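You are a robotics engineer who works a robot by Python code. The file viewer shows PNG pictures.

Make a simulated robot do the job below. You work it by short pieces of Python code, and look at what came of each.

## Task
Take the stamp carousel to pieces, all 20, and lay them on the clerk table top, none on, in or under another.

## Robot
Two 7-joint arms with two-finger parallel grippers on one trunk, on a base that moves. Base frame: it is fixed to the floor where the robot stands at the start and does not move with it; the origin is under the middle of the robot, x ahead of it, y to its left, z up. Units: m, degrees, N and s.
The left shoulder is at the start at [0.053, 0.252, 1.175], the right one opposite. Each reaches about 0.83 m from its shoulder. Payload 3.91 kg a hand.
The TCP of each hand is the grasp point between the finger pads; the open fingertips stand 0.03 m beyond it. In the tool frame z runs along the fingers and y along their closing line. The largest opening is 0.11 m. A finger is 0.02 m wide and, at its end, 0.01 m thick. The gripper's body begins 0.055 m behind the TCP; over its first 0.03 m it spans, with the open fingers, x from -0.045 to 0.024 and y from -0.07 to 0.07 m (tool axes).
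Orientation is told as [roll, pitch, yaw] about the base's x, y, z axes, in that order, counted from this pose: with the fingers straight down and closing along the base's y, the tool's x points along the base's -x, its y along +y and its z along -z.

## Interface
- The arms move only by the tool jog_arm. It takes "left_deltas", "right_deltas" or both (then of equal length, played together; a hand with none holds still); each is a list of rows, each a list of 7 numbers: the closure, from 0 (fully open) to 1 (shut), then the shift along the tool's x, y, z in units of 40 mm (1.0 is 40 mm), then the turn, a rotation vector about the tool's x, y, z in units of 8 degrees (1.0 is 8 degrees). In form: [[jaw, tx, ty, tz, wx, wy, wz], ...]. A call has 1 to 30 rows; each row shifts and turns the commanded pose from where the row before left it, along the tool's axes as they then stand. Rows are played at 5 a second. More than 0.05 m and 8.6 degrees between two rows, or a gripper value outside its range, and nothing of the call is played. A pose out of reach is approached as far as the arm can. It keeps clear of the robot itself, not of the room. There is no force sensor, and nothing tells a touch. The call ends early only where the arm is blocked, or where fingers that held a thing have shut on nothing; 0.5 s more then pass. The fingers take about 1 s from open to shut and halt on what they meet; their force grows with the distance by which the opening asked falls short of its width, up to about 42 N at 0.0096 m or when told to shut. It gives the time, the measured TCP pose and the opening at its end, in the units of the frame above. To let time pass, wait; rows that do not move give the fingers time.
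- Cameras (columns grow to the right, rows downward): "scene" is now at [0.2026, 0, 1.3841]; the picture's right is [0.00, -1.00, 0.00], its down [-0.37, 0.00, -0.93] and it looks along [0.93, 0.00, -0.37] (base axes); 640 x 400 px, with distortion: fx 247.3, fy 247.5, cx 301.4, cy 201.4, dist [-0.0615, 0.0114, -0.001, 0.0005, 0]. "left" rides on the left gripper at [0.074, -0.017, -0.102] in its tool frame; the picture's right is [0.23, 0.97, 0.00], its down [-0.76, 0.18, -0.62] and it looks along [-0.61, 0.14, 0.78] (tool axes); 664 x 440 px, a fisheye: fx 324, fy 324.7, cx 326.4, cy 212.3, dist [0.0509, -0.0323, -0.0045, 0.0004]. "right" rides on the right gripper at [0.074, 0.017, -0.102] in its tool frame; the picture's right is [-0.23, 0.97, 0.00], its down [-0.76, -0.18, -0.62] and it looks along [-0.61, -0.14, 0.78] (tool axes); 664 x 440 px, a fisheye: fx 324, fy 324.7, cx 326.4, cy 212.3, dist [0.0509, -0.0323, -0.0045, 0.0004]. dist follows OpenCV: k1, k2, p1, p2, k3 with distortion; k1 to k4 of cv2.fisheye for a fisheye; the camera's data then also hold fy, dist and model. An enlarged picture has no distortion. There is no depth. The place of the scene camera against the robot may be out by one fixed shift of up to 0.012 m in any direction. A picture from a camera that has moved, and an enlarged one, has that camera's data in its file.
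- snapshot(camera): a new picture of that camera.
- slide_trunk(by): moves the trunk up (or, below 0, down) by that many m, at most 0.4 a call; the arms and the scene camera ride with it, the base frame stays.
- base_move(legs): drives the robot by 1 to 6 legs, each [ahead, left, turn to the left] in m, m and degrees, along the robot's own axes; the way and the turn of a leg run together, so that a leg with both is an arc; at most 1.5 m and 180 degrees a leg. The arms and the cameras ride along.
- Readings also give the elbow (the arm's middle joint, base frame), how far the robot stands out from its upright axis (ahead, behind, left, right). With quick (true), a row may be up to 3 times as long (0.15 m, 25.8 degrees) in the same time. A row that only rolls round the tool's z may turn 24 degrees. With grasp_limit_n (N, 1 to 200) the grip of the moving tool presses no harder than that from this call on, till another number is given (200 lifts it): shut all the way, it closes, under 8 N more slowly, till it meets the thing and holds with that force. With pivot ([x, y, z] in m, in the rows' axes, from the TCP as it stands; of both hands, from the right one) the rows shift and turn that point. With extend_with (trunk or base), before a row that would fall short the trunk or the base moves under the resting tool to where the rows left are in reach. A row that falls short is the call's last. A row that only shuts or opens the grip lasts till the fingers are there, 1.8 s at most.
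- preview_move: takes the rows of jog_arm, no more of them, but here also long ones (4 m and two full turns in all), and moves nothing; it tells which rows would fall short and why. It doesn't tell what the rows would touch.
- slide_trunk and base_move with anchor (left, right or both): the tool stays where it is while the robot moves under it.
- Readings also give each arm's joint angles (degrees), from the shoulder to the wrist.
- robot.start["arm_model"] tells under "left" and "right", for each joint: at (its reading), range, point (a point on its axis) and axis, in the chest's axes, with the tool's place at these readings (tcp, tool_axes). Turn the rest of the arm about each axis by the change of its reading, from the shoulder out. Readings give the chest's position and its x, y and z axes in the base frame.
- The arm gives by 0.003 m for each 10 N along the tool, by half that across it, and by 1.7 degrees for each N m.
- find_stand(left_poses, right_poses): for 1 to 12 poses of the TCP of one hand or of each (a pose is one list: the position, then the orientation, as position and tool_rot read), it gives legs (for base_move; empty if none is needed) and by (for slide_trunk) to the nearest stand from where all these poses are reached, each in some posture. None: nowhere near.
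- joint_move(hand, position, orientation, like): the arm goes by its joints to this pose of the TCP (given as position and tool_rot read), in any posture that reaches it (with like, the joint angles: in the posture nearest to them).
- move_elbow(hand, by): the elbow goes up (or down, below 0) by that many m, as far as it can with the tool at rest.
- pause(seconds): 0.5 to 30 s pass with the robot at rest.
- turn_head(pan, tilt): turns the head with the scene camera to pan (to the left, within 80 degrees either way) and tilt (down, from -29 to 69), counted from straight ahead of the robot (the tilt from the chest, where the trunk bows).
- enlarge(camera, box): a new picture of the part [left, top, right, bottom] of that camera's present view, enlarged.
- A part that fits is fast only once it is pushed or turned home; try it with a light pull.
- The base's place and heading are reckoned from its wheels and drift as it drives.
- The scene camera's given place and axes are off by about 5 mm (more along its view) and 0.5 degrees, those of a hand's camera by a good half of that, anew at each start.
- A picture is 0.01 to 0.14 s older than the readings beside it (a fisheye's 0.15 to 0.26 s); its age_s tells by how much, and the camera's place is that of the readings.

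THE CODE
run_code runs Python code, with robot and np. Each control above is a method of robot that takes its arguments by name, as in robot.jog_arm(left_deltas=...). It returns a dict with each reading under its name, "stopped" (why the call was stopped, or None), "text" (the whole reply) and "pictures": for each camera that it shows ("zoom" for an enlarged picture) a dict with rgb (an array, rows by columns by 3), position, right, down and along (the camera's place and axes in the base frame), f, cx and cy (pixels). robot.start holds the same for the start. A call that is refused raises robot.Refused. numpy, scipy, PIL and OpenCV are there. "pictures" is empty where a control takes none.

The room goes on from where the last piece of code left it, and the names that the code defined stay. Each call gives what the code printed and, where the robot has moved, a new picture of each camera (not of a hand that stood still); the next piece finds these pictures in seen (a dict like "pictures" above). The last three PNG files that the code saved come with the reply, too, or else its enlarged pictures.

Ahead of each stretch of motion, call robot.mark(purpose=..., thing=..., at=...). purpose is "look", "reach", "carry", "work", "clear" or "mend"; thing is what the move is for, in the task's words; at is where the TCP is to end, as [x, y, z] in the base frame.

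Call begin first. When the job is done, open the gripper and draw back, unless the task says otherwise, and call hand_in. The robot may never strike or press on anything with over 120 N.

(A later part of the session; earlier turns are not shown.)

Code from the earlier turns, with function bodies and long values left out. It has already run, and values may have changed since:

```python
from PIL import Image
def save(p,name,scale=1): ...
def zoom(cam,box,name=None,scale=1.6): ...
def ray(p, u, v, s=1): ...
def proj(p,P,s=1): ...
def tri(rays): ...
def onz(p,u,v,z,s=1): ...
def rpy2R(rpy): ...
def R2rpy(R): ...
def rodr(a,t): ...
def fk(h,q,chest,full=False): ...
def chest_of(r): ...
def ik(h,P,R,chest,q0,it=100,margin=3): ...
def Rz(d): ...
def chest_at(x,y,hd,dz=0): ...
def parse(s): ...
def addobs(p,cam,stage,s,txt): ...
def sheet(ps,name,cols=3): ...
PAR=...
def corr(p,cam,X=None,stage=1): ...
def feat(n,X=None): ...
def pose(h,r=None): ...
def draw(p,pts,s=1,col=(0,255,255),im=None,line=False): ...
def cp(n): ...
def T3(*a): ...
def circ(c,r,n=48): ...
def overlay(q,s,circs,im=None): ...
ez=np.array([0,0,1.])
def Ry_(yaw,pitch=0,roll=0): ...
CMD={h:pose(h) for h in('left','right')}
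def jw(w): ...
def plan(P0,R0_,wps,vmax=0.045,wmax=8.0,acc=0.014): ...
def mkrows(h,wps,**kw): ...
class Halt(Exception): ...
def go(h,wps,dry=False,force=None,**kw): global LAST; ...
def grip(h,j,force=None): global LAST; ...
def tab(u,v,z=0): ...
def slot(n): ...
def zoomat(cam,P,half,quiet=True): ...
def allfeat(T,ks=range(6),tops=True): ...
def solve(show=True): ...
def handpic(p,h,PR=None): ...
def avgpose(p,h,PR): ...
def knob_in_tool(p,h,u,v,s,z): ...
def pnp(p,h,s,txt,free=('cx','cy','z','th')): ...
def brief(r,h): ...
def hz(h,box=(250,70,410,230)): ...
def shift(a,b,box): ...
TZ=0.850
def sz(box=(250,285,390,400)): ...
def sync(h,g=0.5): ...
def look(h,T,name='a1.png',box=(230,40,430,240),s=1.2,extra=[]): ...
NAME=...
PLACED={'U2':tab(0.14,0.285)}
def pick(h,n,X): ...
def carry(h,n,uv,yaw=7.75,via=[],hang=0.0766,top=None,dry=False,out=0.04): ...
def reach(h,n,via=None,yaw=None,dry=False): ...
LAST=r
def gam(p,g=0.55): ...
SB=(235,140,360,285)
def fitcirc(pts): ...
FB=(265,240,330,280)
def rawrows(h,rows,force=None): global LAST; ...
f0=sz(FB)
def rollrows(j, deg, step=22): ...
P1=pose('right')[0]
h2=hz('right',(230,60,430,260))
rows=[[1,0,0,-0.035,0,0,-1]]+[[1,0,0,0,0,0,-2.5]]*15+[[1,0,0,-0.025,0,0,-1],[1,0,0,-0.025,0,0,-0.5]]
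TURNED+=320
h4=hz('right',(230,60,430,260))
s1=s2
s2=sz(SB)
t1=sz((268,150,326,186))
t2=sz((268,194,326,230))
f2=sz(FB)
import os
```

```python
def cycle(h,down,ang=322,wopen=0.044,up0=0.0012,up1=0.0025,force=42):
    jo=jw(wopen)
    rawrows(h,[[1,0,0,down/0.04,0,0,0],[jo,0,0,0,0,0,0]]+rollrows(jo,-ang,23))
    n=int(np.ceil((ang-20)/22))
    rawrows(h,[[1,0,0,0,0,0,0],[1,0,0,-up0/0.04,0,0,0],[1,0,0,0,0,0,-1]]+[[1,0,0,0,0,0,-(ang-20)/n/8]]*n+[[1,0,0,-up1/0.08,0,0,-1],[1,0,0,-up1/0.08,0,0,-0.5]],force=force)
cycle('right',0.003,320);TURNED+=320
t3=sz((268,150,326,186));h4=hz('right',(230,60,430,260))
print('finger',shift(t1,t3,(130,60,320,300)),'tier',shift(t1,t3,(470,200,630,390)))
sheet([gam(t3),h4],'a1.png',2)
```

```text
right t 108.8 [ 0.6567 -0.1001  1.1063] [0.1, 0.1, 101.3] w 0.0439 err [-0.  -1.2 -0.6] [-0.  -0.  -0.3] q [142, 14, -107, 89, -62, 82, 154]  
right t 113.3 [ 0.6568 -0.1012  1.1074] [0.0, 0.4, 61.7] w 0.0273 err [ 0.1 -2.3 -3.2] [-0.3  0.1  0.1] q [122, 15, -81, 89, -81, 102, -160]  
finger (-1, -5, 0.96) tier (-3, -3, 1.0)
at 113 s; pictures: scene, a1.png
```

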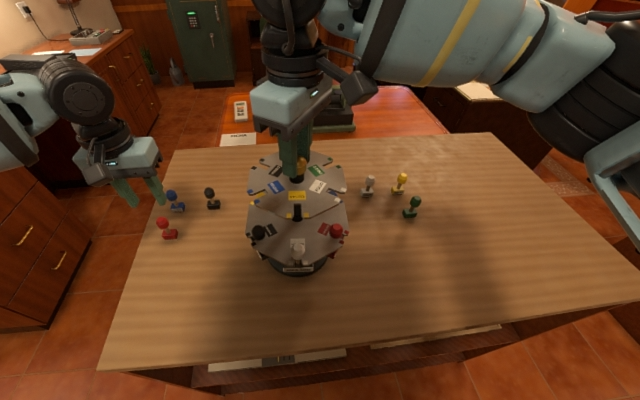

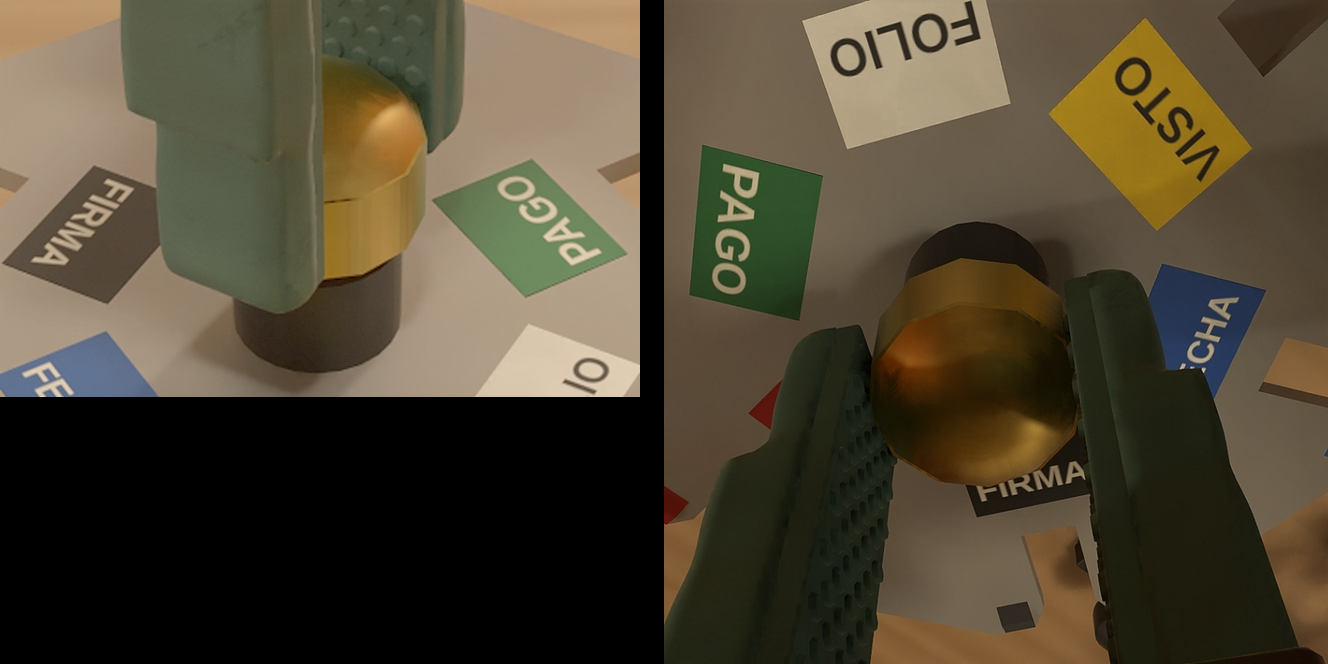

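```python
cycle('right',0.0028,322);TURNED+=322
t1=t3;t3=sz((268,150,326,186));h4=hz('right',(230,60,430,260))
print('finger',shift(t1,t3,(130,60,320,300)),'tier',shift(t1,t3,(470,200,630,390)))
save(gam(t3),'a1.png')
```

```text
right t 117.3 [ 0.6562 -0.0996  1.1076] [0.0, 0.0, 99.4] w 0.0435 err [-0.5 -0.7 -0.2] [ 0.1 -0.1 -0.2] q [142, 14, -108, 89, -61, 82, 156]  
right t 121.8 [ 0.6567 -0.099   1.1098] [-0.2, 0.2, 61.5] w 0.0277 err [-0.  -0.1 -1.7] [-0.2 -0.2 -0.1] q [122, 15, -81, 89, -81, 102, -159]  
finger (0, 1, 0.97) tier (0, 2, 1.0)
at 122 s; pictures: scene, a1.png
```

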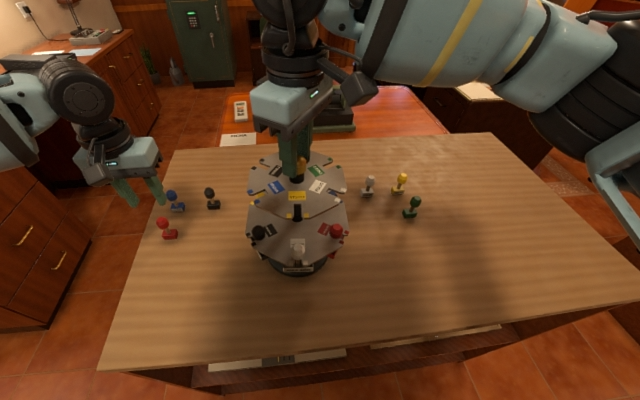

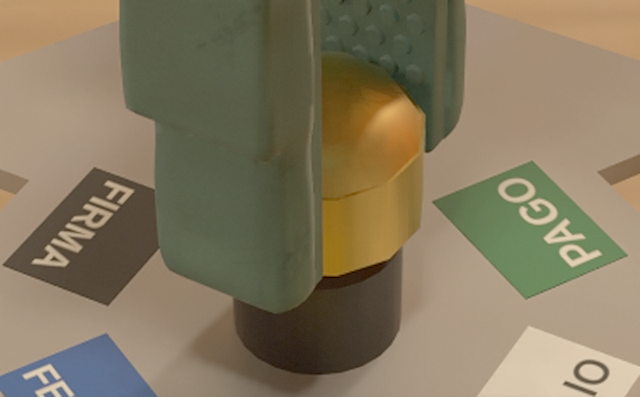

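```python
cycle('right',0.0024,322);TURNED+=322
t1=t3;t3=sz((268,150,326,186))
print('finger',shift(t1,t3,(130,60,320,300)),'tier',shift(t1,t3,(470,200,630,390)))
save(gam(t3),'a1.png')
```

```text
right t 125.8 [ 0.6571 -0.0993  1.1078] [-0.3, 0.1, 99.2] w 0.0438 err [ 0.4 -0.4 -1.3] [ 0.  -0.4 -0.4] q [141, 14, -106, 89, -62, 82, 157]  
right t 130.2 [ 0.6557 -0.1005  1.1092] [0.0, 0.4, 61.7] w 0.0277 err [-1.  -1.6 -3.6] [-0.3  0.1  0.1] q [122, 15, -80, 89, -81, 102, -160]  
finger (2, -8, 0.96) tier (1, -4, 0.99)
at 130 s; pictures: scene, a1.png
```

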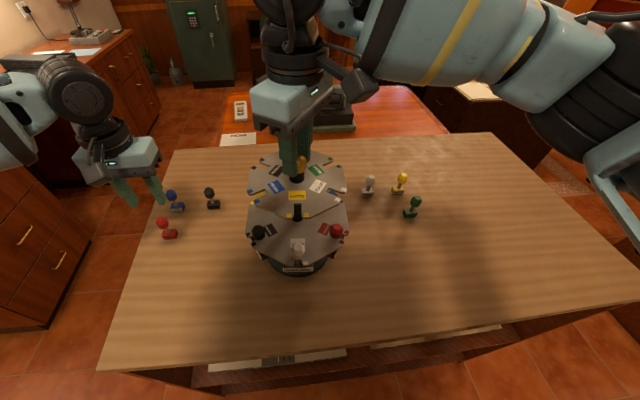

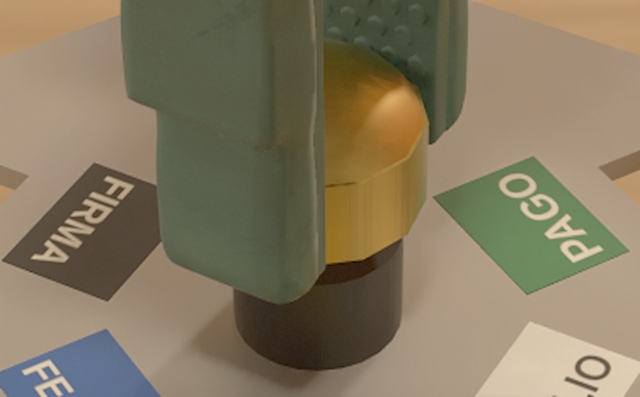

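```python
cycle('right',0.0024,322);TURNED+=322
t1=t3;t3=sz((268,150,326,186))
print('finger',shift(t1,t3,(130,60,320,300)),'tier',shift(t1,t3,(470,200,630,390)))
save(gam(t3),'a1.png')
```

```text
right t 134.3 [ 0.6557 -0.1001  1.1089] [-0.1, 0.1, 99.4] w 0.0437 err [-1.  -1.2 -1.5] [ 0.  -0.2 -0.2] q [141, 14, -106, 89, -62, 83, 156]  
right t 138.7 [ 0.6572 -0.0998  1.1144] [-0.1, -0.1, 61.6] w 0.0279 err [ 0.5 -0.9  0.3] [ 0.1 -0.2 -0. ] q [122, 15, -79, 89, -82, 103, -160]  
finger (1, 2, 0.8) tier (1, 3, 0.99)
at 139 s; pictures: scene, right, a1.png
```

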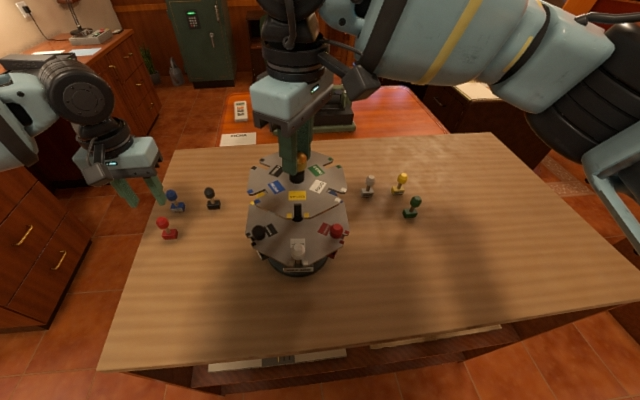

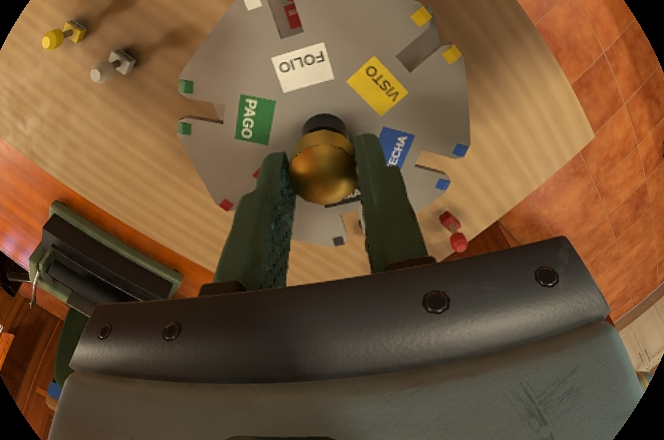

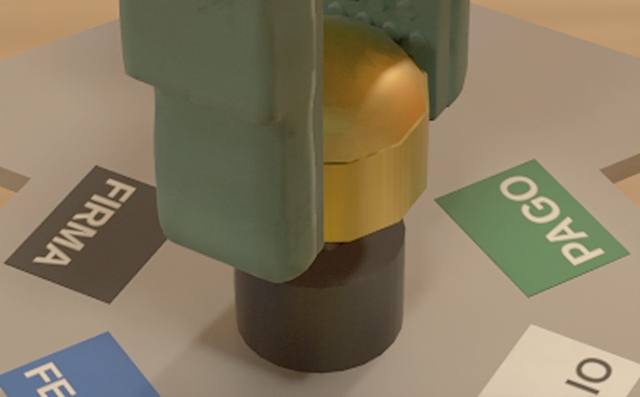

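```python
P,R=CMD['right']
D=tab(-0.13,-0.20,TZ+0.031)
robot.mark(purpose='carry',thing='brass finial of the stamp carousel',at=D.tolist())
go('right',[dict(p=P+ez*0.03,v=0.012)])
t3=sz((261,135,333,186));save(gam(t3),'a1.png',1.5)
```

```text
right t 139.9 [ 0.6561 -0.0999  1.1438] [-0.1, 0.0, 61.5] w 0.0279 err [-0.6 -1.  -0.3] [ 0.  -0.2 -0.1] q [128, 14, -82, 86, -76, 102, -161]
at 140 s; pictures: scene, right, a1.png
```

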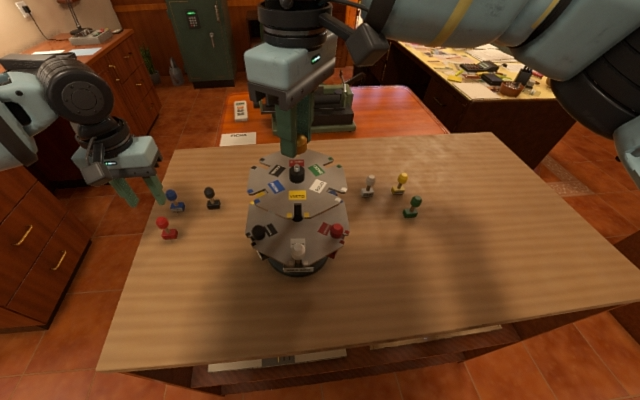

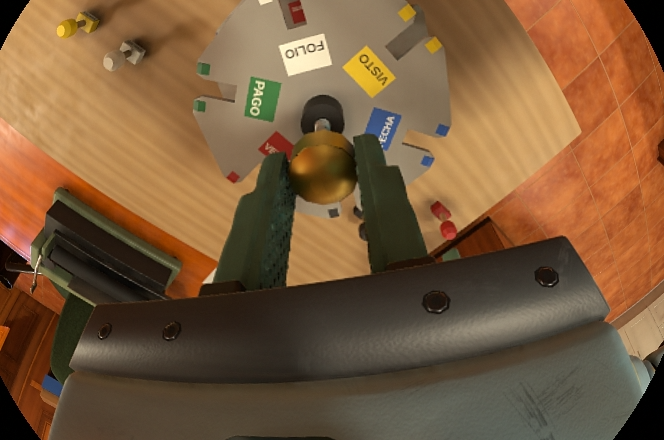

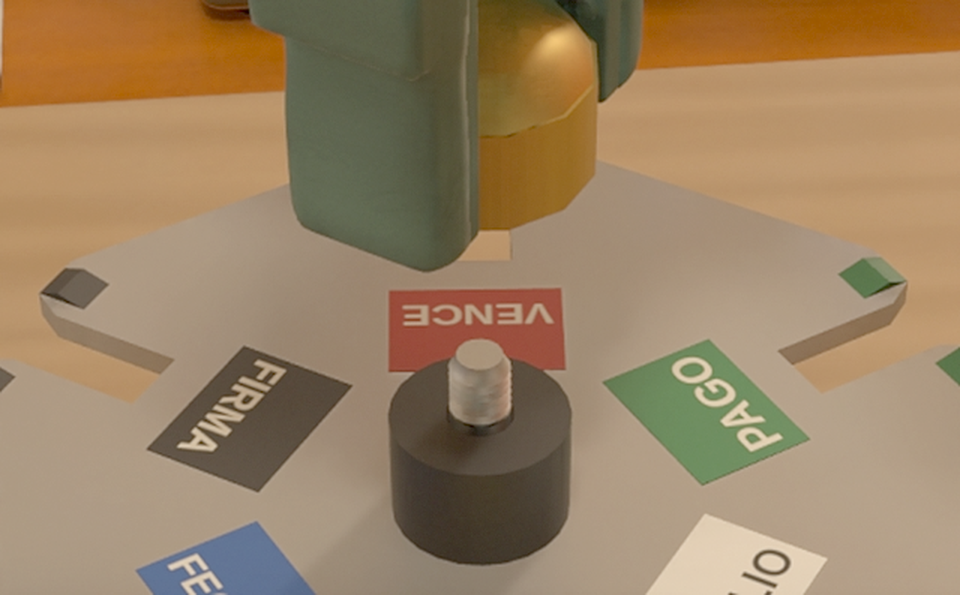

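```python
P,R=CMD['right']
D=tab(-0.12,-0.19,TZ+0.031)
robot.mark(purpose='carry',thing='brass finial of the stamp carousel',at=D.tolist())
go('right',[dict(p=np.r_[D[:2],P[2]-0.02],R=Ry_(7.75),b=0.08),dict(p=D+ez*0.012,b=0.003),dict(p=D,v=0.008)])
robot.mark(purpose='clear',thing='brass finial of the stamp carousel',at=(D+ez*0.04).tolist())
grip('right',jw(0.048));sync('right',0.4);PLACED['finial']=D
P,R=CMD['right'];cc=np.array([0.6564,-0.1,0]);G=cc+ez*(1.0557+0.032)
robot.mark(purpose='reach',thing='upper tier of the stamp carousel',at=G.tolist())
go('right',[dict(p=P+ez*0.04,R=R,b=0.01),dict(p=np.r_[P[:2]*0.85+G[:2]*0.15,G[2]+0.06],b=0.08),dict(p=G+ez*0.07,R=Ry_(-27),b=0.04),dict(p=G+ez*0.036)]);sync('right',0.4)
g=look('right','U')
```

```text
right t 143.6 [ 0.5599 -0.3054  0.8809] [0.1, 0.0, 7.6] w 0.0279 err [-1.  -1.1 -0.1] [ 0.1  0.  -0.1] q [104, 55, -101, 130, -106, 79, -104]  
right t 144.2 [ 0.5606 -0.3043  0.8804] [0.1, 0.0, 7.6] w 0.0483 err [-0.3  0.  -0.6] [ 0.1  0.  -0.1] q [104, 55, -101, 130, -106, 79, -104]  
right t 147.4 [ 0.6556 -0.0993  1.1235] [-0.1, 0.0, -27.1] w 0.0483 err [-0.8  0.7 -0.2] [-0.1  0.  -0.1] q [129, 15, -88, 88, -74, 97, -73]
at 147 s; pictures: scene, right, a1.png
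```

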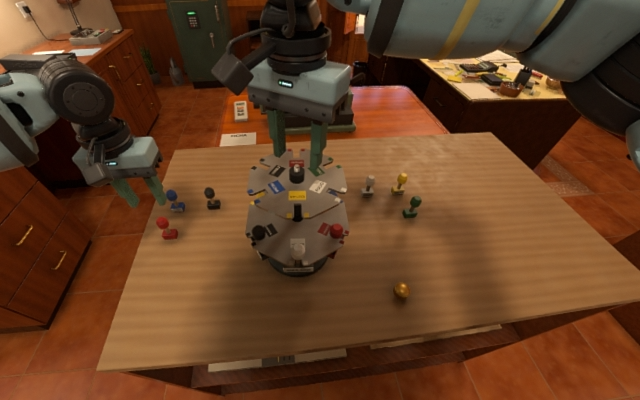

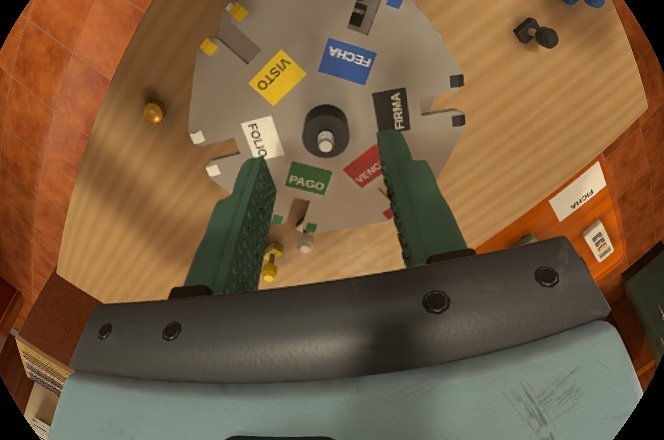

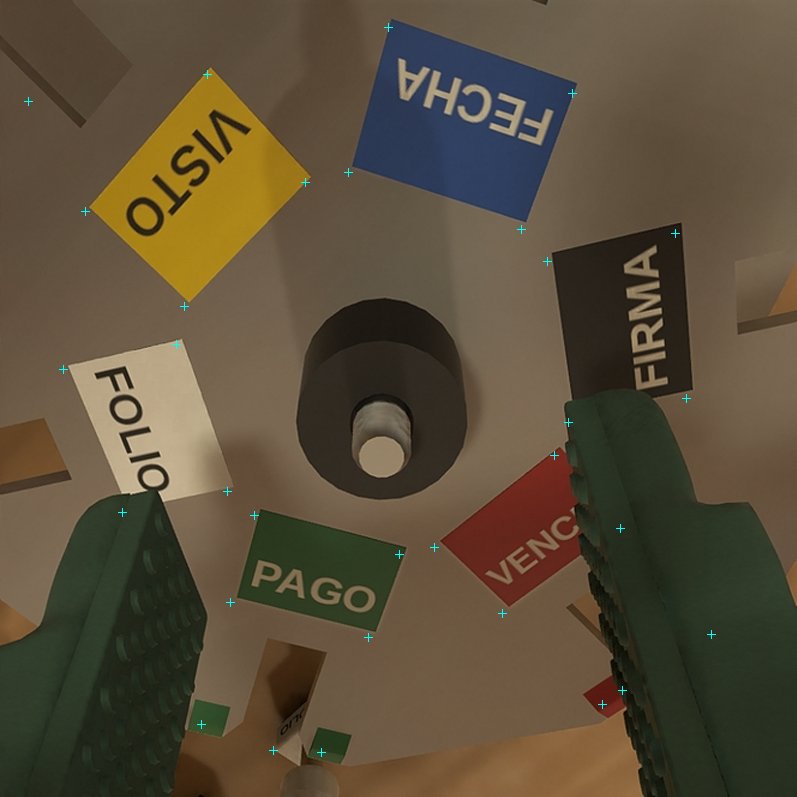

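```python
txt="U2o+ 391 18;U2o- 578 84;U2i- 526 222;U2i+ 352 165;U3o- 211 67;U3i- 311 177;U3i+ 190 302;U3o+ 90 207;U1i+ 552 253;U1o+ 681 223;U1o- 692 389;U4o- 68 366;U4i- 182 339;U4i+ 233 486;U5i- 259 509;U5i+ 406 548;U5o+ 375 632;U5o- 237 598;U0i- 440 541;U0o- 509 607;U0i+ 560 447"
X=pnp(g,'right',1.2,txt)
G=np.array([X['cx'],X['cy'],X['Uz']+0.0325])
go('right',[dict(p=G+ez*0.02,b=0.004),dict(p=G,v=0.015)])
w=grip('right',1.0,force=30)
P,R=CMD['right'];HUB_TCP=P[2]-X['Uz']
robot.mark(purpose='carry',thing='upper tier of the stamp carousel',at=tab(0.08,-0.45,TZ+0.036).tolist())
go('right',[dict(p=P+ez*0.045,v=0.012)])
t3=sz((241,130,353,230));save(gam(t3),'a1.png',1.5)
```

```text
{'cx': np.float64(0.6562), 'cy': np.float64(-0.0985), 'Uz': np.float64(1.0549), 'Uth': np.float64(3.0686)} rms 0.67
right t 148.6 [ 0.6571 -0.0993  1.0864] [-0.1, -0.1, -27.1] w 0.0483 err [ 0.9 -0.8 -1. ] [-0.1 -0.1 -0.1] q [127, 16, -91, 90, -77, 93, -72]  
right t 150.2 [ 0.6569 -0.0997  1.0865] [-0.3, -0.2, -27.0] w 0.0239 err [ 0.7 -1.2 -0.9] [-0.3 -0.1  0. ] q [127, 16, -91, 90, -77, 93, -72]  
right t 151.7 [ 0.6569 -0.0995  1.1323] [-0.2, -0.1, -27.0] w 0.0239 err [ 0.7 -1.  -0.1] [-0.2 -0.   0. ] q [130, 15, -88, 87, -74, 98, -73]
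at 152 s; pictures: scene, right, a1.png
```

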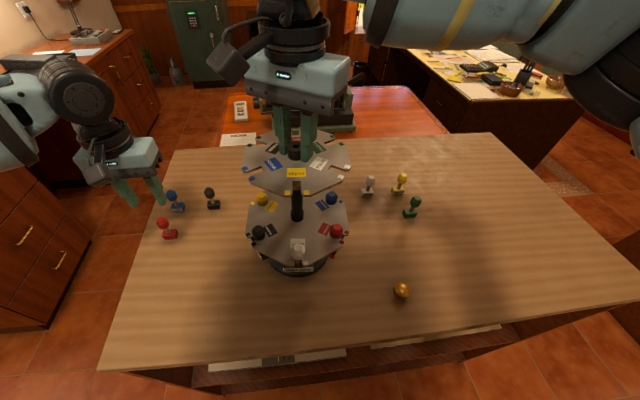

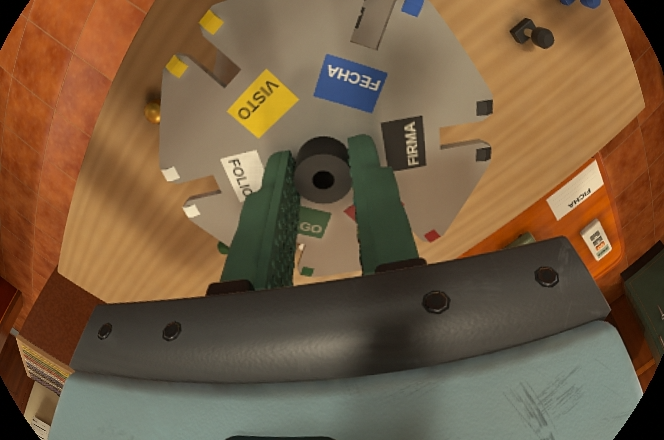

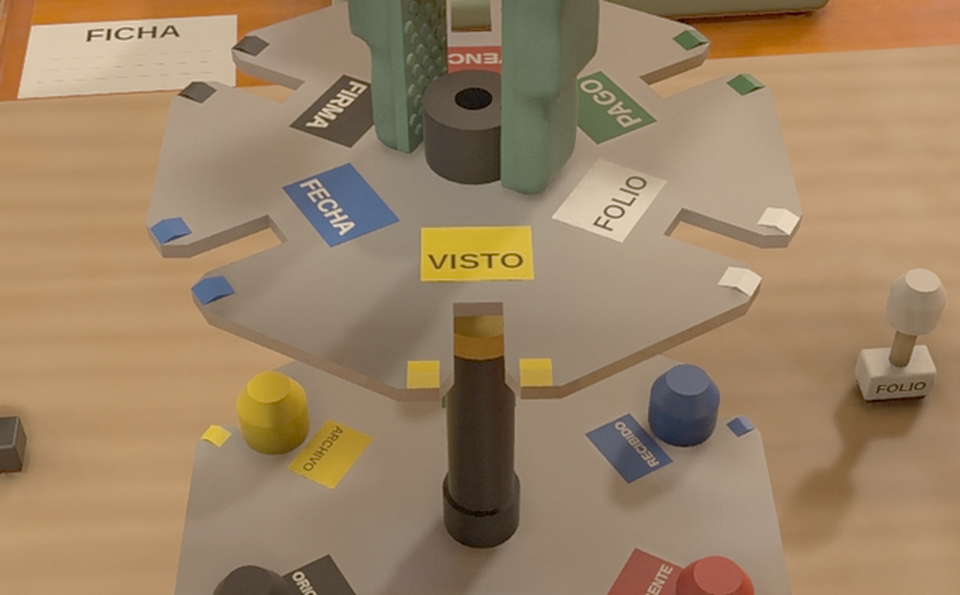

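```python
# recalibrate the scene camera at its new head pose on the lower tier and the lifted upper tier
def oncyl(q,u,v,c,r,s=1):
    o,d=ray(q,u,v,s);a=d[:2]@d[:2];b=2*d[:2]@(o[:2]-c[:2]);k=(o[:2]-c[:2])@(o[:2]-c[:2])-r*r
    disc=b*b-4*a*k;t=(-b-np.sqrt(max(disc,0)))/(2*a);return o+t*d
q=corr(t3,'scene');cc=np.array([0.6566,-0.0998,0])
print('lower hub foot',oncyl(q,481,547,cc,0.012,1.5),'hub top',oncyl(q,481,516,cc,0.012,1.5))
for r in (0.01,0.012,0.014): print(r,'washer top',oncyl(q,478,339,cc,r,1.5),'bottom',oncyl(q,478,360,cc,r,1.5))
print('upper hub foot',oncyl(q,473,183,cc,0.012,1.5),'top',oncyl(q,473,130,cc,0.012,1.5))
print('slot end top',oncyl(q,478,302,cc,0.0535,1.5),oncyl(q,478,316,cc,0.0535,1.5))
print(PAR['Lz'],PAR['Uz'])
```

```text
lower hub foot [ 0.6446 -0.1003  0.9531] hub top [ 0.6446 -0.1004  0.9687]
0.01 washer top [ 0.6466 -0.1001  1.0426] bottom [ 0.6466 -0.1     1.0346]
0.012 washer top [ 0.6446 -0.1002  1.0446] bottom [ 0.6446 -0.1001  1.0366]
0.014 washer top [ 0.6426 -0.1003  1.0466] bottom [ 0.6426 -0.1002  1.0387]
upper hub foot [ 0.6446 -0.0994  1.0972] top [ 0.6446 -0.0996  1.1127]
slot end top [ 0.6032 -0.1022  1.0973] [ 0.6032 -0.1021  1.093 ]
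0.9575071525190155 1.0553490394452956
at 152 s; pictures: none, as the robot has not moved
```

```python
P,R=CMD['right'];D=tab(0.09,-0.46,TZ+0.0365)
robot.mark(purpose='carry',thing='upper tier of the stamp carousel',at=D.tolist())
go('right',[dict(p=np.r_[D[:2],P[2]-0.01],b=0.12),dict(p=D+ez*0.014,b=0.003),dict(p=D,v=0.008)])
a=hz('right')
robot.mark(purpose='clear',thing='upper tier of the stamp carousel',at=(D+ez*0.04).tolist())
grip('right',jw(0.048));sync('right',0.4);PLACED['Utier']=D
b=hz('right');print(shift(a,b,(270,300,390,500)))
t3=sz((251,165,343,230));save(gam(t3),'a1.png',1.5)
```

```text
right t 156.1 [ 0.8062 -0.5442  0.8863] [-0.2, -0.1, -27.0] w 0.0239 err [ 0.8 -0.6 -0.2] [-0.2 -0.   0. ] q [105, 52, -96, 60, -88, 78, -139]  
right t 156.7 [ 0.8063 -0.5444  0.8864] [-0.2, -0.2, -27.0] w 0.0475 err [ 0.9 -0.8 -0.1] [-0.2 -0.1  0. ] q [105, 52, -96, 60, -88, 78, -139]  
(-2, -8, 0.98)
at 157 s; pictures: scene, right, a1.png
```

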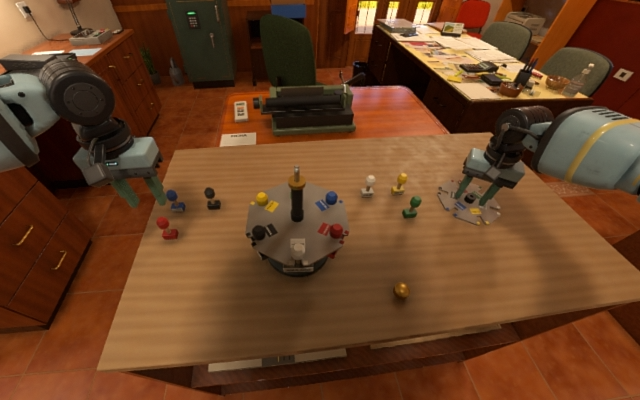

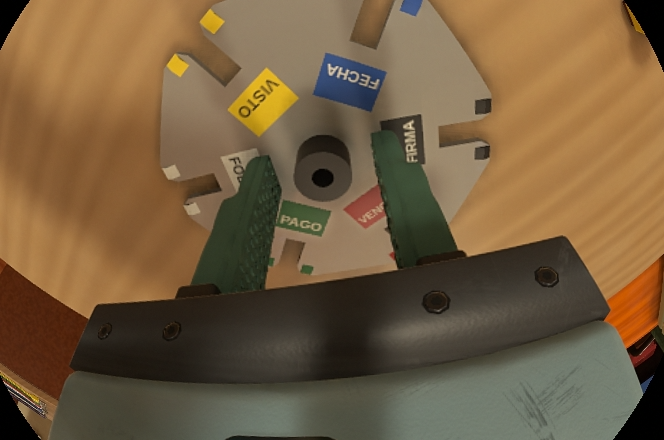

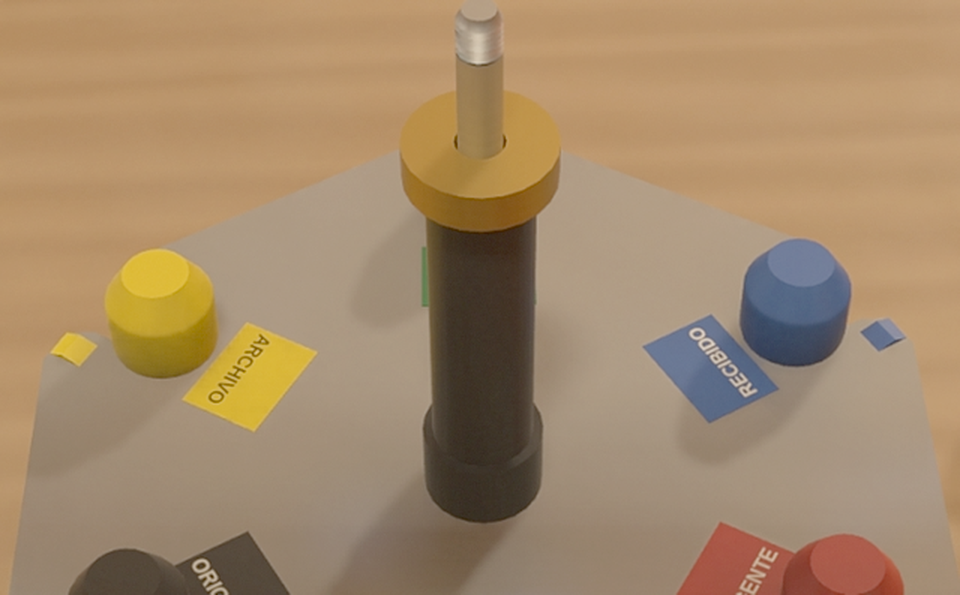

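```python
PAR['cx'],PAR['cy'],PAR['Lth']=0.6565,-0.0997,3.0
K,er,yaw=slot('L4');P,R=CMD['right'];print(yaw)
reach('right','L4',via=[dict(p=np.r_[P[:2]*0.8+K[:2]*0.2,K[2]+0.08],b=0.08,j=jw(0.044))])
g=look('right','L')
```

```text
63.0
right t 160.4 [ 0.6222 -0.1691  1.0225] [0.1, 0.1, 62.7] w 0.0437 err [ 1.1  0.1 -1. ] [-0.   0.1 -0.3] q [119, 30, -90, 110, -84, 91, -156]
at 160 s; pictures: scene, right, a1.png
```

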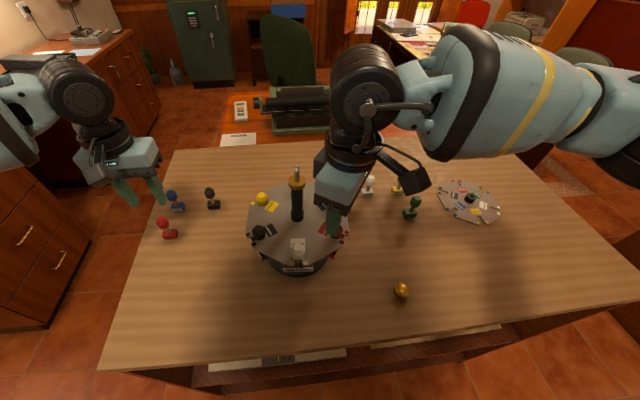

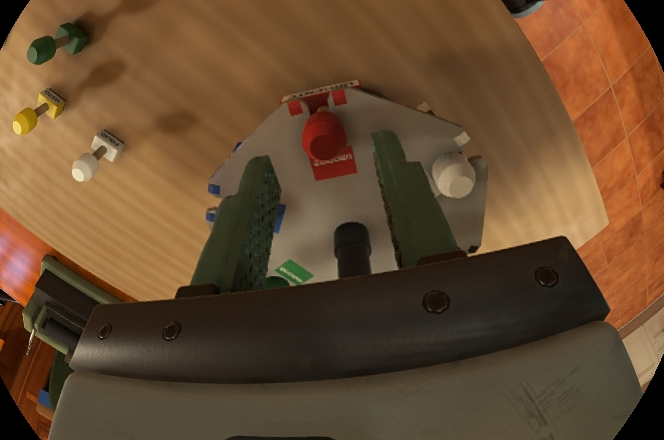

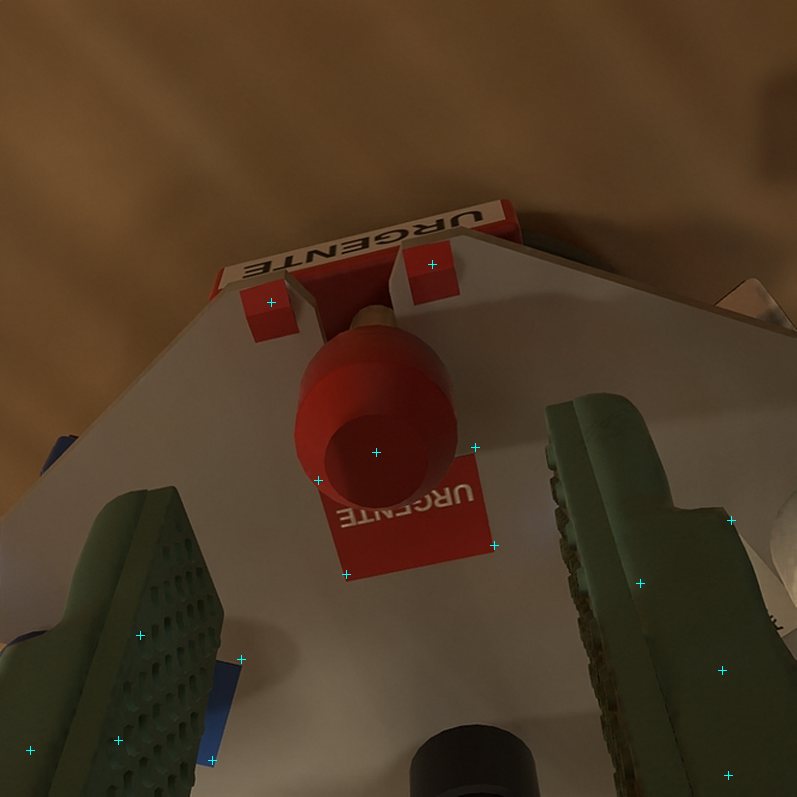

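```python
txt="L4t 375 461;L4b+ 269 311;L4b- 431 272;L4o- 475 453;L4i- 494 551;L4i+ 346 581;L5i- 242 665;L5i+ 213 767"
X=pnp(g,'right',1.2,txt)
assert abs(X['Lz']-0.9575)<0.0025
pick('right','L4',X)
a,b=carry('right','L4',(-0.02,-0.28),hang=0.0765)
def tocentre(h,thing,ztcp,zpre,yaw,w=0.048):
    P,R=CMD[h];G=cc+ez*ztcp
    robot.mark(purpose='reach',thing=thing,at=G.tolist())
    go(h,[dict(p=P+ez*0.04,R=R,b=0.01),dict(p=np.r_[P[:2]*0.85+G[:2]*0.15,zpre+0.015],b=0.08,j=jw(w)),dict(p=cc+ez*(zpre+0.025),R=Ry_(yaw),b=(0.04,0.02)),dict(p=cc+ez*zpre)]);sync(h,0.4)
tocentre('right','upper brass washer of the stamp carousel',1.074,1.118,-57)
g=hz('right',(230,20,430,220))
q=corr(handpic(g,'right'),'right')
im=overlay(q,1.2,[(cc+ez*1.0513,0.014),(cc+ez*1.0433,0.014),(cc+ez*1.083,0.003)]);Image.fromarray(draw(q,[feat(n) for n in allfeat('L')],1.2,im=im)).save('a1.png')
```

```text
{'cx': np.float64(0.6568), 'cy': np.float64(-0.0989), 'Lz': np.float64(0.9582), 'Lth': np.float64(3.2693)} rms 0.56
right t 161.6 [ 0.6211 -0.1699  0.9917] [0.1, 0.0, 62.7] w 0.0437 err [-0.6 -1.3  0.5] [ 0.1  0.  -0.2] q [116, 30, -92, 110, -88, 88, -156]  
right t 163.6 [ 0.6211 -0.1699  0.9916] [0.1, 0.0, 62.7] w 0.0218 err [-0.6 -1.3  0.4] [ 0.1  0.  -0.2] q [116, 30, -92, 110, -88, 88, -156]  
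right t 167.1 [ 0.6702 -0.3803  0.9283] [0.3, -0.3, 7.9] w 0.0218 err [-1.9 -0.3  2.3] [ 0.3 -0.3  0.2] q [111, 59, -98, 110, -94, 81, -131]  
right t 167.9 [ 0.6723 -0.3798  0.9271] [0.3, -0.3, 7.9] w 0.0439 err [0.2 0.2 1.1] [ 0.3 -0.3  0.2] q [111, 59, -98, 110, -94, 81, -131]  
shift at release (0, 9, 0.96)
right t 171.1 [ 0.6556 -0.0989  1.1178] [0.0, 0.2, -57.0] w 0.0475 err [-1.   0.9 -0.2] [ 0.2  0.1 -0. ] q [131, 16, -91, 88, -72, 94, -43]
at 171 s; pictures: scene, right, a1.png
```

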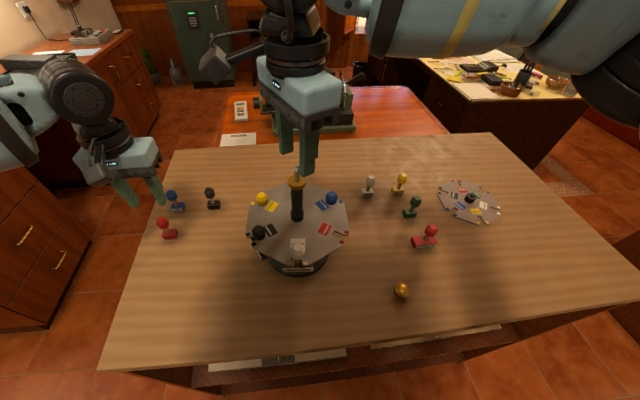

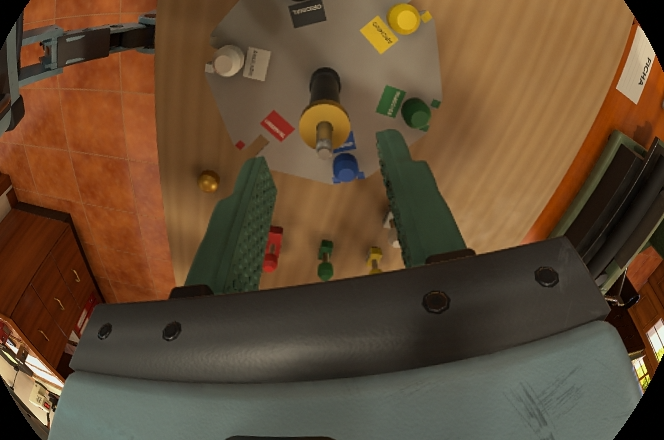

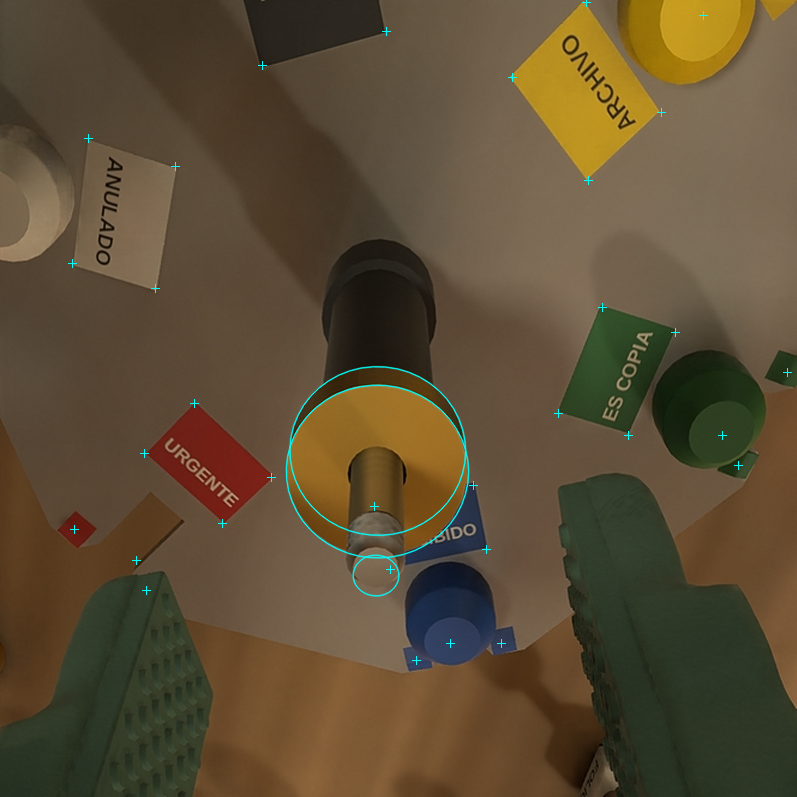

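```python
NAME['L0']='green ES COPIA stamp'
def ring(h,thing,ztcp,wexp,lift,uv,zplace,yaw,force=20,key=None,vlift=0.016):
    G=cc+ez*ztcp
    go(h,[dict(p=G+ez*0.02,b=0.004),dict(p=G,v=0.015)])
    w=grip(h,1.0,force=force)
    if abs(w-wexp)>0.003: raise Halt('width %f'%w)
    P,R=CMD[h];D=tab(uv[0],uv[1],TZ+zplace)
    robot.mark(purpose='carry',thing=thing,at=D.tolist())
    go(h,[dict(p=P+ez*lift,R=R,b=0.001,v=vlift),dict(p=P+ez*(lift+0.02),R=R,b=(0.01,0.03)),dict(p=np.r_[D[:2],P[2]+lift-0.01],R=Ry_(yaw),b=0.09),dict(p=D+ez*0.014,b=0.003),dict(p=D,v=0.008)])
    if abs(LAST[h+'_grip_width']-wexp)>0.003: raise Halt('lost')
    a=hz(h)
    robot.mark(purpose='clear',thing=thing,at=(D+ez*0.04).tolist())
    grip(h,jw(0.048));sync(h,0.4);PLACED[key or thing]=D
    return a,hz(h)
a,b=ring('right','upper brass washer of the stamp carousel',1.0745,0.028,0.043,(-0.12,-0.27),0.031,-100)
tocentre('right','upper sleeve of the stamp carousel',1.05,1.118,-150,w=0.044)
g=hz('right',(230,20,430,220))
q=corr(handpic(g,'right'),'right')
im=overlay(q,1,[(cc+ez*1.0433,0.01),(cc+ez*0.9735,0.012),(cc+ez*1.082,0.003)])
Image.fromarray(np.hstack([b['rgb'],im])).save('a1.png')
```

```text
right t 172.3 [ 0.656  -0.0994  1.0741] [-0.1, 0.2, -57.0] w 0.0475 err [-0.6  0.4 -0.4] [0.  0.1 0. ] q [128, 16, -95, 91, -75, 89, -42]  
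right t 174.0 [ 0.6558 -0.0995  1.0739] [-0.1, 0.2, -57.0] w 0.0255 err [-0.8  0.3 -0.6] [0.  0.1 0. ] q [128, 16, -95, 91, -75, 89, -42]  
right t 178.1 [ 0.5716 -0.384   0.8812] [0.0, -0.2, -99.9] w 0.0251 err [-0.1 -0.4  0.2] [-0.2  0.   0.1] q [114, 67, -113, 129, -103, 73, -10]  
right t 178.9 [ 0.5716 -0.3841  0.8813] [0.1, -0.2, -99.9] w 0.0479 err [-0.1 -0.5  0.3] [-0.2 -0.1  0.1] q [114, 67, -113, 129, -104, 73, -10]  
right t 182.2 [ 0.6584 -0.0982  1.1179] [0.2, 0.0, -149.9] w 0.044 err [ 1.8  1.6 -0.1] [-0.2 -0.1  0.1] q [137, 15, -99, 88, -67, 89, 47]
at 182 s; pictures: scene, right, a1.png
```

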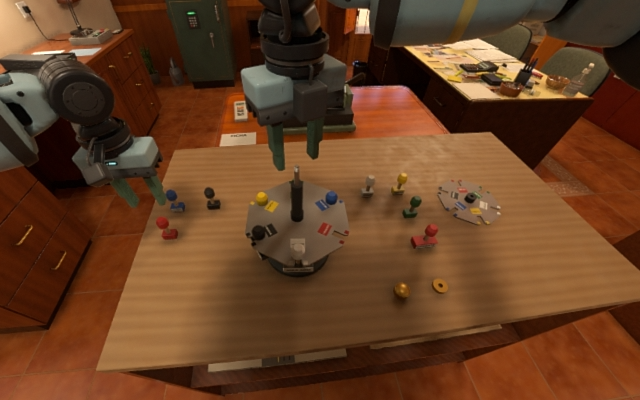

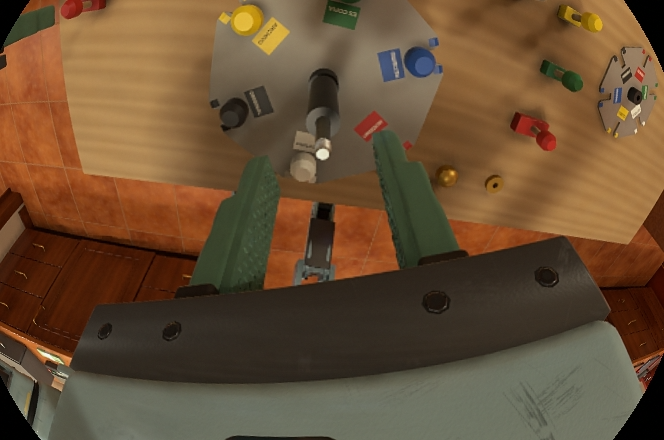

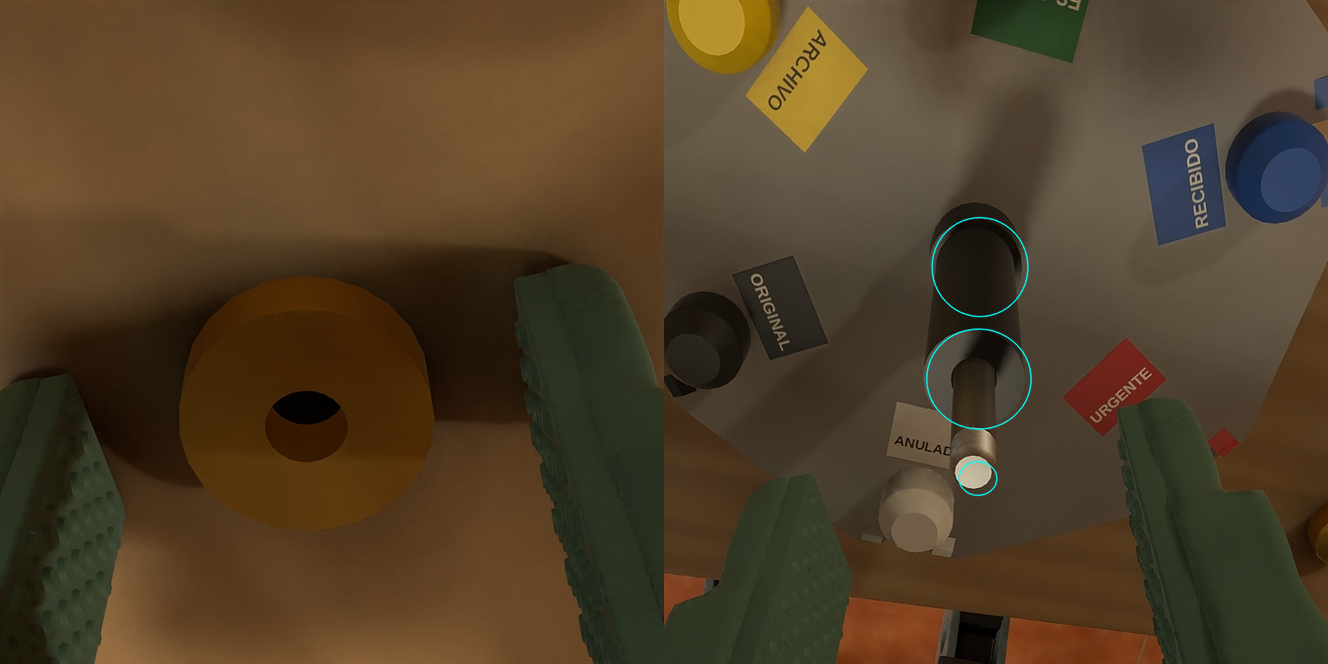

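```python
P,R=CMD['right'];CMD['right']=(P+0.0007*R[:,1],R)
a,b=ring('right','upper sleeve of the stamp carousel',1.05,0.0195,0.114,(-0.11,-0.37),0.0765,-185,vlift=0.022)
K,er,yaw=slot('L5');P,R=CMD['right']
reach('right','L5',yaw=123,via=[dict(p=np.r_[P[:2]*0.85+K[:2]*0.15,K[2]+0.08],b=0.07,j=jw(0.044)),dict(p=K+er*0.05+ez*0.10,b=0.04)])
g=look('right','L')
```

```text
right t 183.6 [ 0.6559 -0.0993  1.0496] [0.0, 0.2, -150.4] w 0.044 err [-0.7  0.5 -0.4] [ 0.2 -0.1 -0.4] q [131, 16, -102, 93, -73, 82, 51]  
right t 185.5 [ 0.6558 -0.0992  1.0495] [0.0, 0.2, -150.4] w 0.0186 err [-0.8  0.6 -0.5] [ 0.2 -0.1 -0.4] q [131, 16, -102, 93, -73, 82, 51]  
right t 190.5 [ 0.595  -0.4814  0.926 ] [0.1, 0.1, 174.7] w 0.0184 err [-0.1 -0.  -0.5] [-0.1 -0.1 -0.3] q [129, 81, -119, 123, -95, 78, 54]  
right t 191.3 [ 0.5936 -0.481   0.9244] [0.1, 0.1, 174.7] w 0.0474 err [-1.5  0.4 -2.1] [-0.1 -0.1 -0.3] q [129, 81, -119, 123, -95, 78, 54]  
right t 194.6 [ 0.698  -0.1673  1.0242] [-0.2, -0.3, 123.0] w 0.0432 err [-1.  -2.2  0.7] [ 0.4 -0.  -0. ] q [131, 24, -109, 92, -73, 78, 128]
at 195 s; pictures: scene, right, a1.png
```

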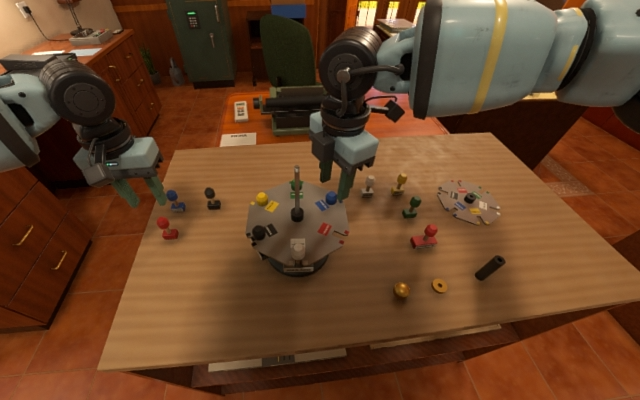

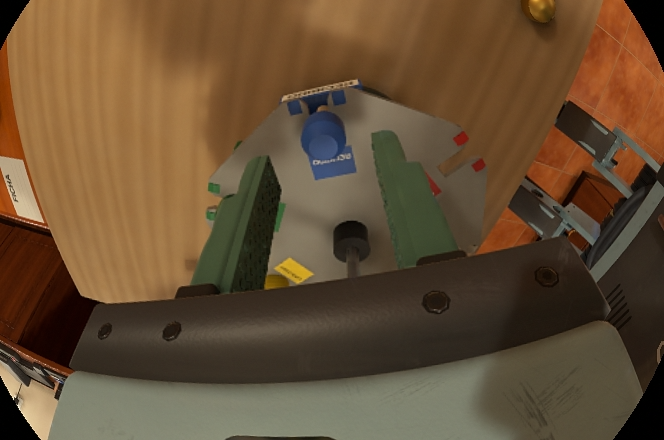

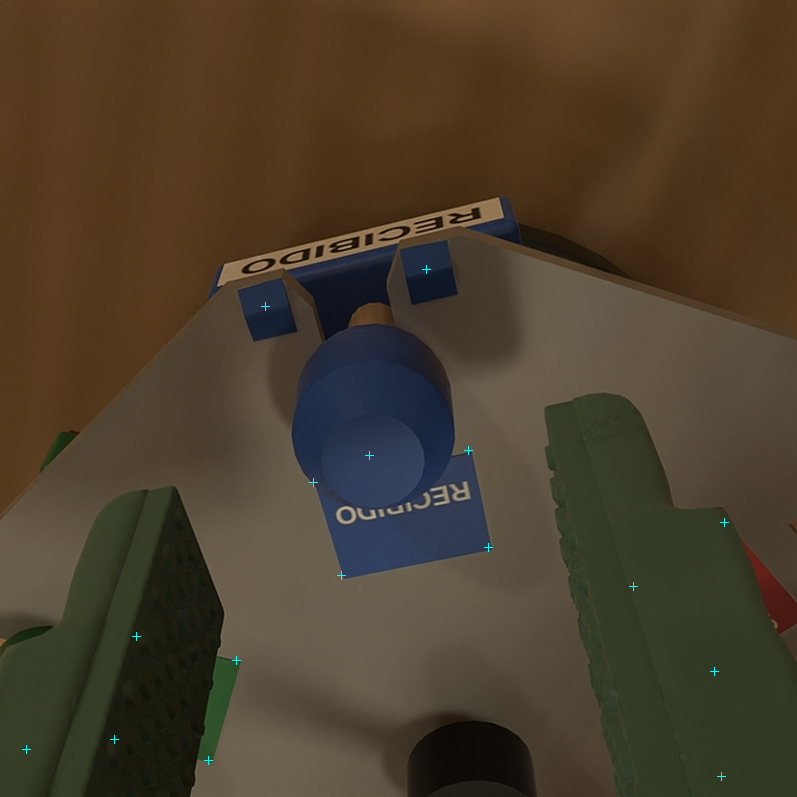

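```python
txt="L5t 372 461;L5b+ 267 309;L5b- 429 272;L5o- 472 452;L5i- 491 550;L5i+ 344 579;L0i- 240 662;L0i+ 211 763"
X=pnp(g,'right',1.2,txt)
assert abs(X['Lz']-0.9575)<0.0025
pick('right','L5',X)
a,b=carry('right','L5',(-0.02,-0.195),yaw=187.75,hang=0.077,top=CMD['right'][0][2]+0.008)
K,er,yaw=slot('L0');P,R=CMD['right']
reach('right','L0',yaw=183,via=[dict(p=tab(0.01,-0.175,K[2]+0.075),b=0.05),dict(p=tab(0.095,-0.07,K[2]+0.10),b=0.04)])
g=look('right','L')
```

```text
{'cx': np.float64(0.6558), 'cy': np.float64(-0.0997), 'Lz': np.float64(0.9581), 'Lth': np.float64(3.213)} rms 0.76
right t 195.8 [ 0.6988 -0.1645  0.9909] [-0.3, -0.3, 123.0] w 0.0432 err [ 0.3  0.5 -0.2] [ 0.3 -0.1 -0. ] q [128, 23, -110, 92, -76, 75, 128]  
right t 197.9 [ 0.6989 -0.1643  0.9914] [-0.1, 0.0, 123.0] w 0.0214 err [0.4 0.7 0.3] [-0.1 -0.1  0. ] q [128, 23, -110, 92, -76, 76, 128]  
right t 201.4 [ 0.6596 -0.2949  0.9274] [0.0, 0.1, -172.4] w 0.0214 err [-1.1  0.9  0.9] [ 0.  -0.1 -0.1] q [123, 46, -114, 111, -89, 72, 62]  
right t 202.2 [ 0.66   -0.2954  0.9273] [0.0, 0.1, -172.4] w 0.044 err [-0.7  0.4  0.8] [ 0.  -0.1 -0.1] q [123, 46, -114, 111, -89, 72, 62]  
shift at release (2, 8, 0.84)
right t 204.9 [ 0.7321 -0.0947  1.0235] [0.0, 0.0, -176.8] w 0.044 err [-2.3  0.9 -0. ] [0.  0.  0.2] q [126, 10, -105, 73, -74, 82, 63]
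at 205 s; pictures: scene, right, a1.png
```

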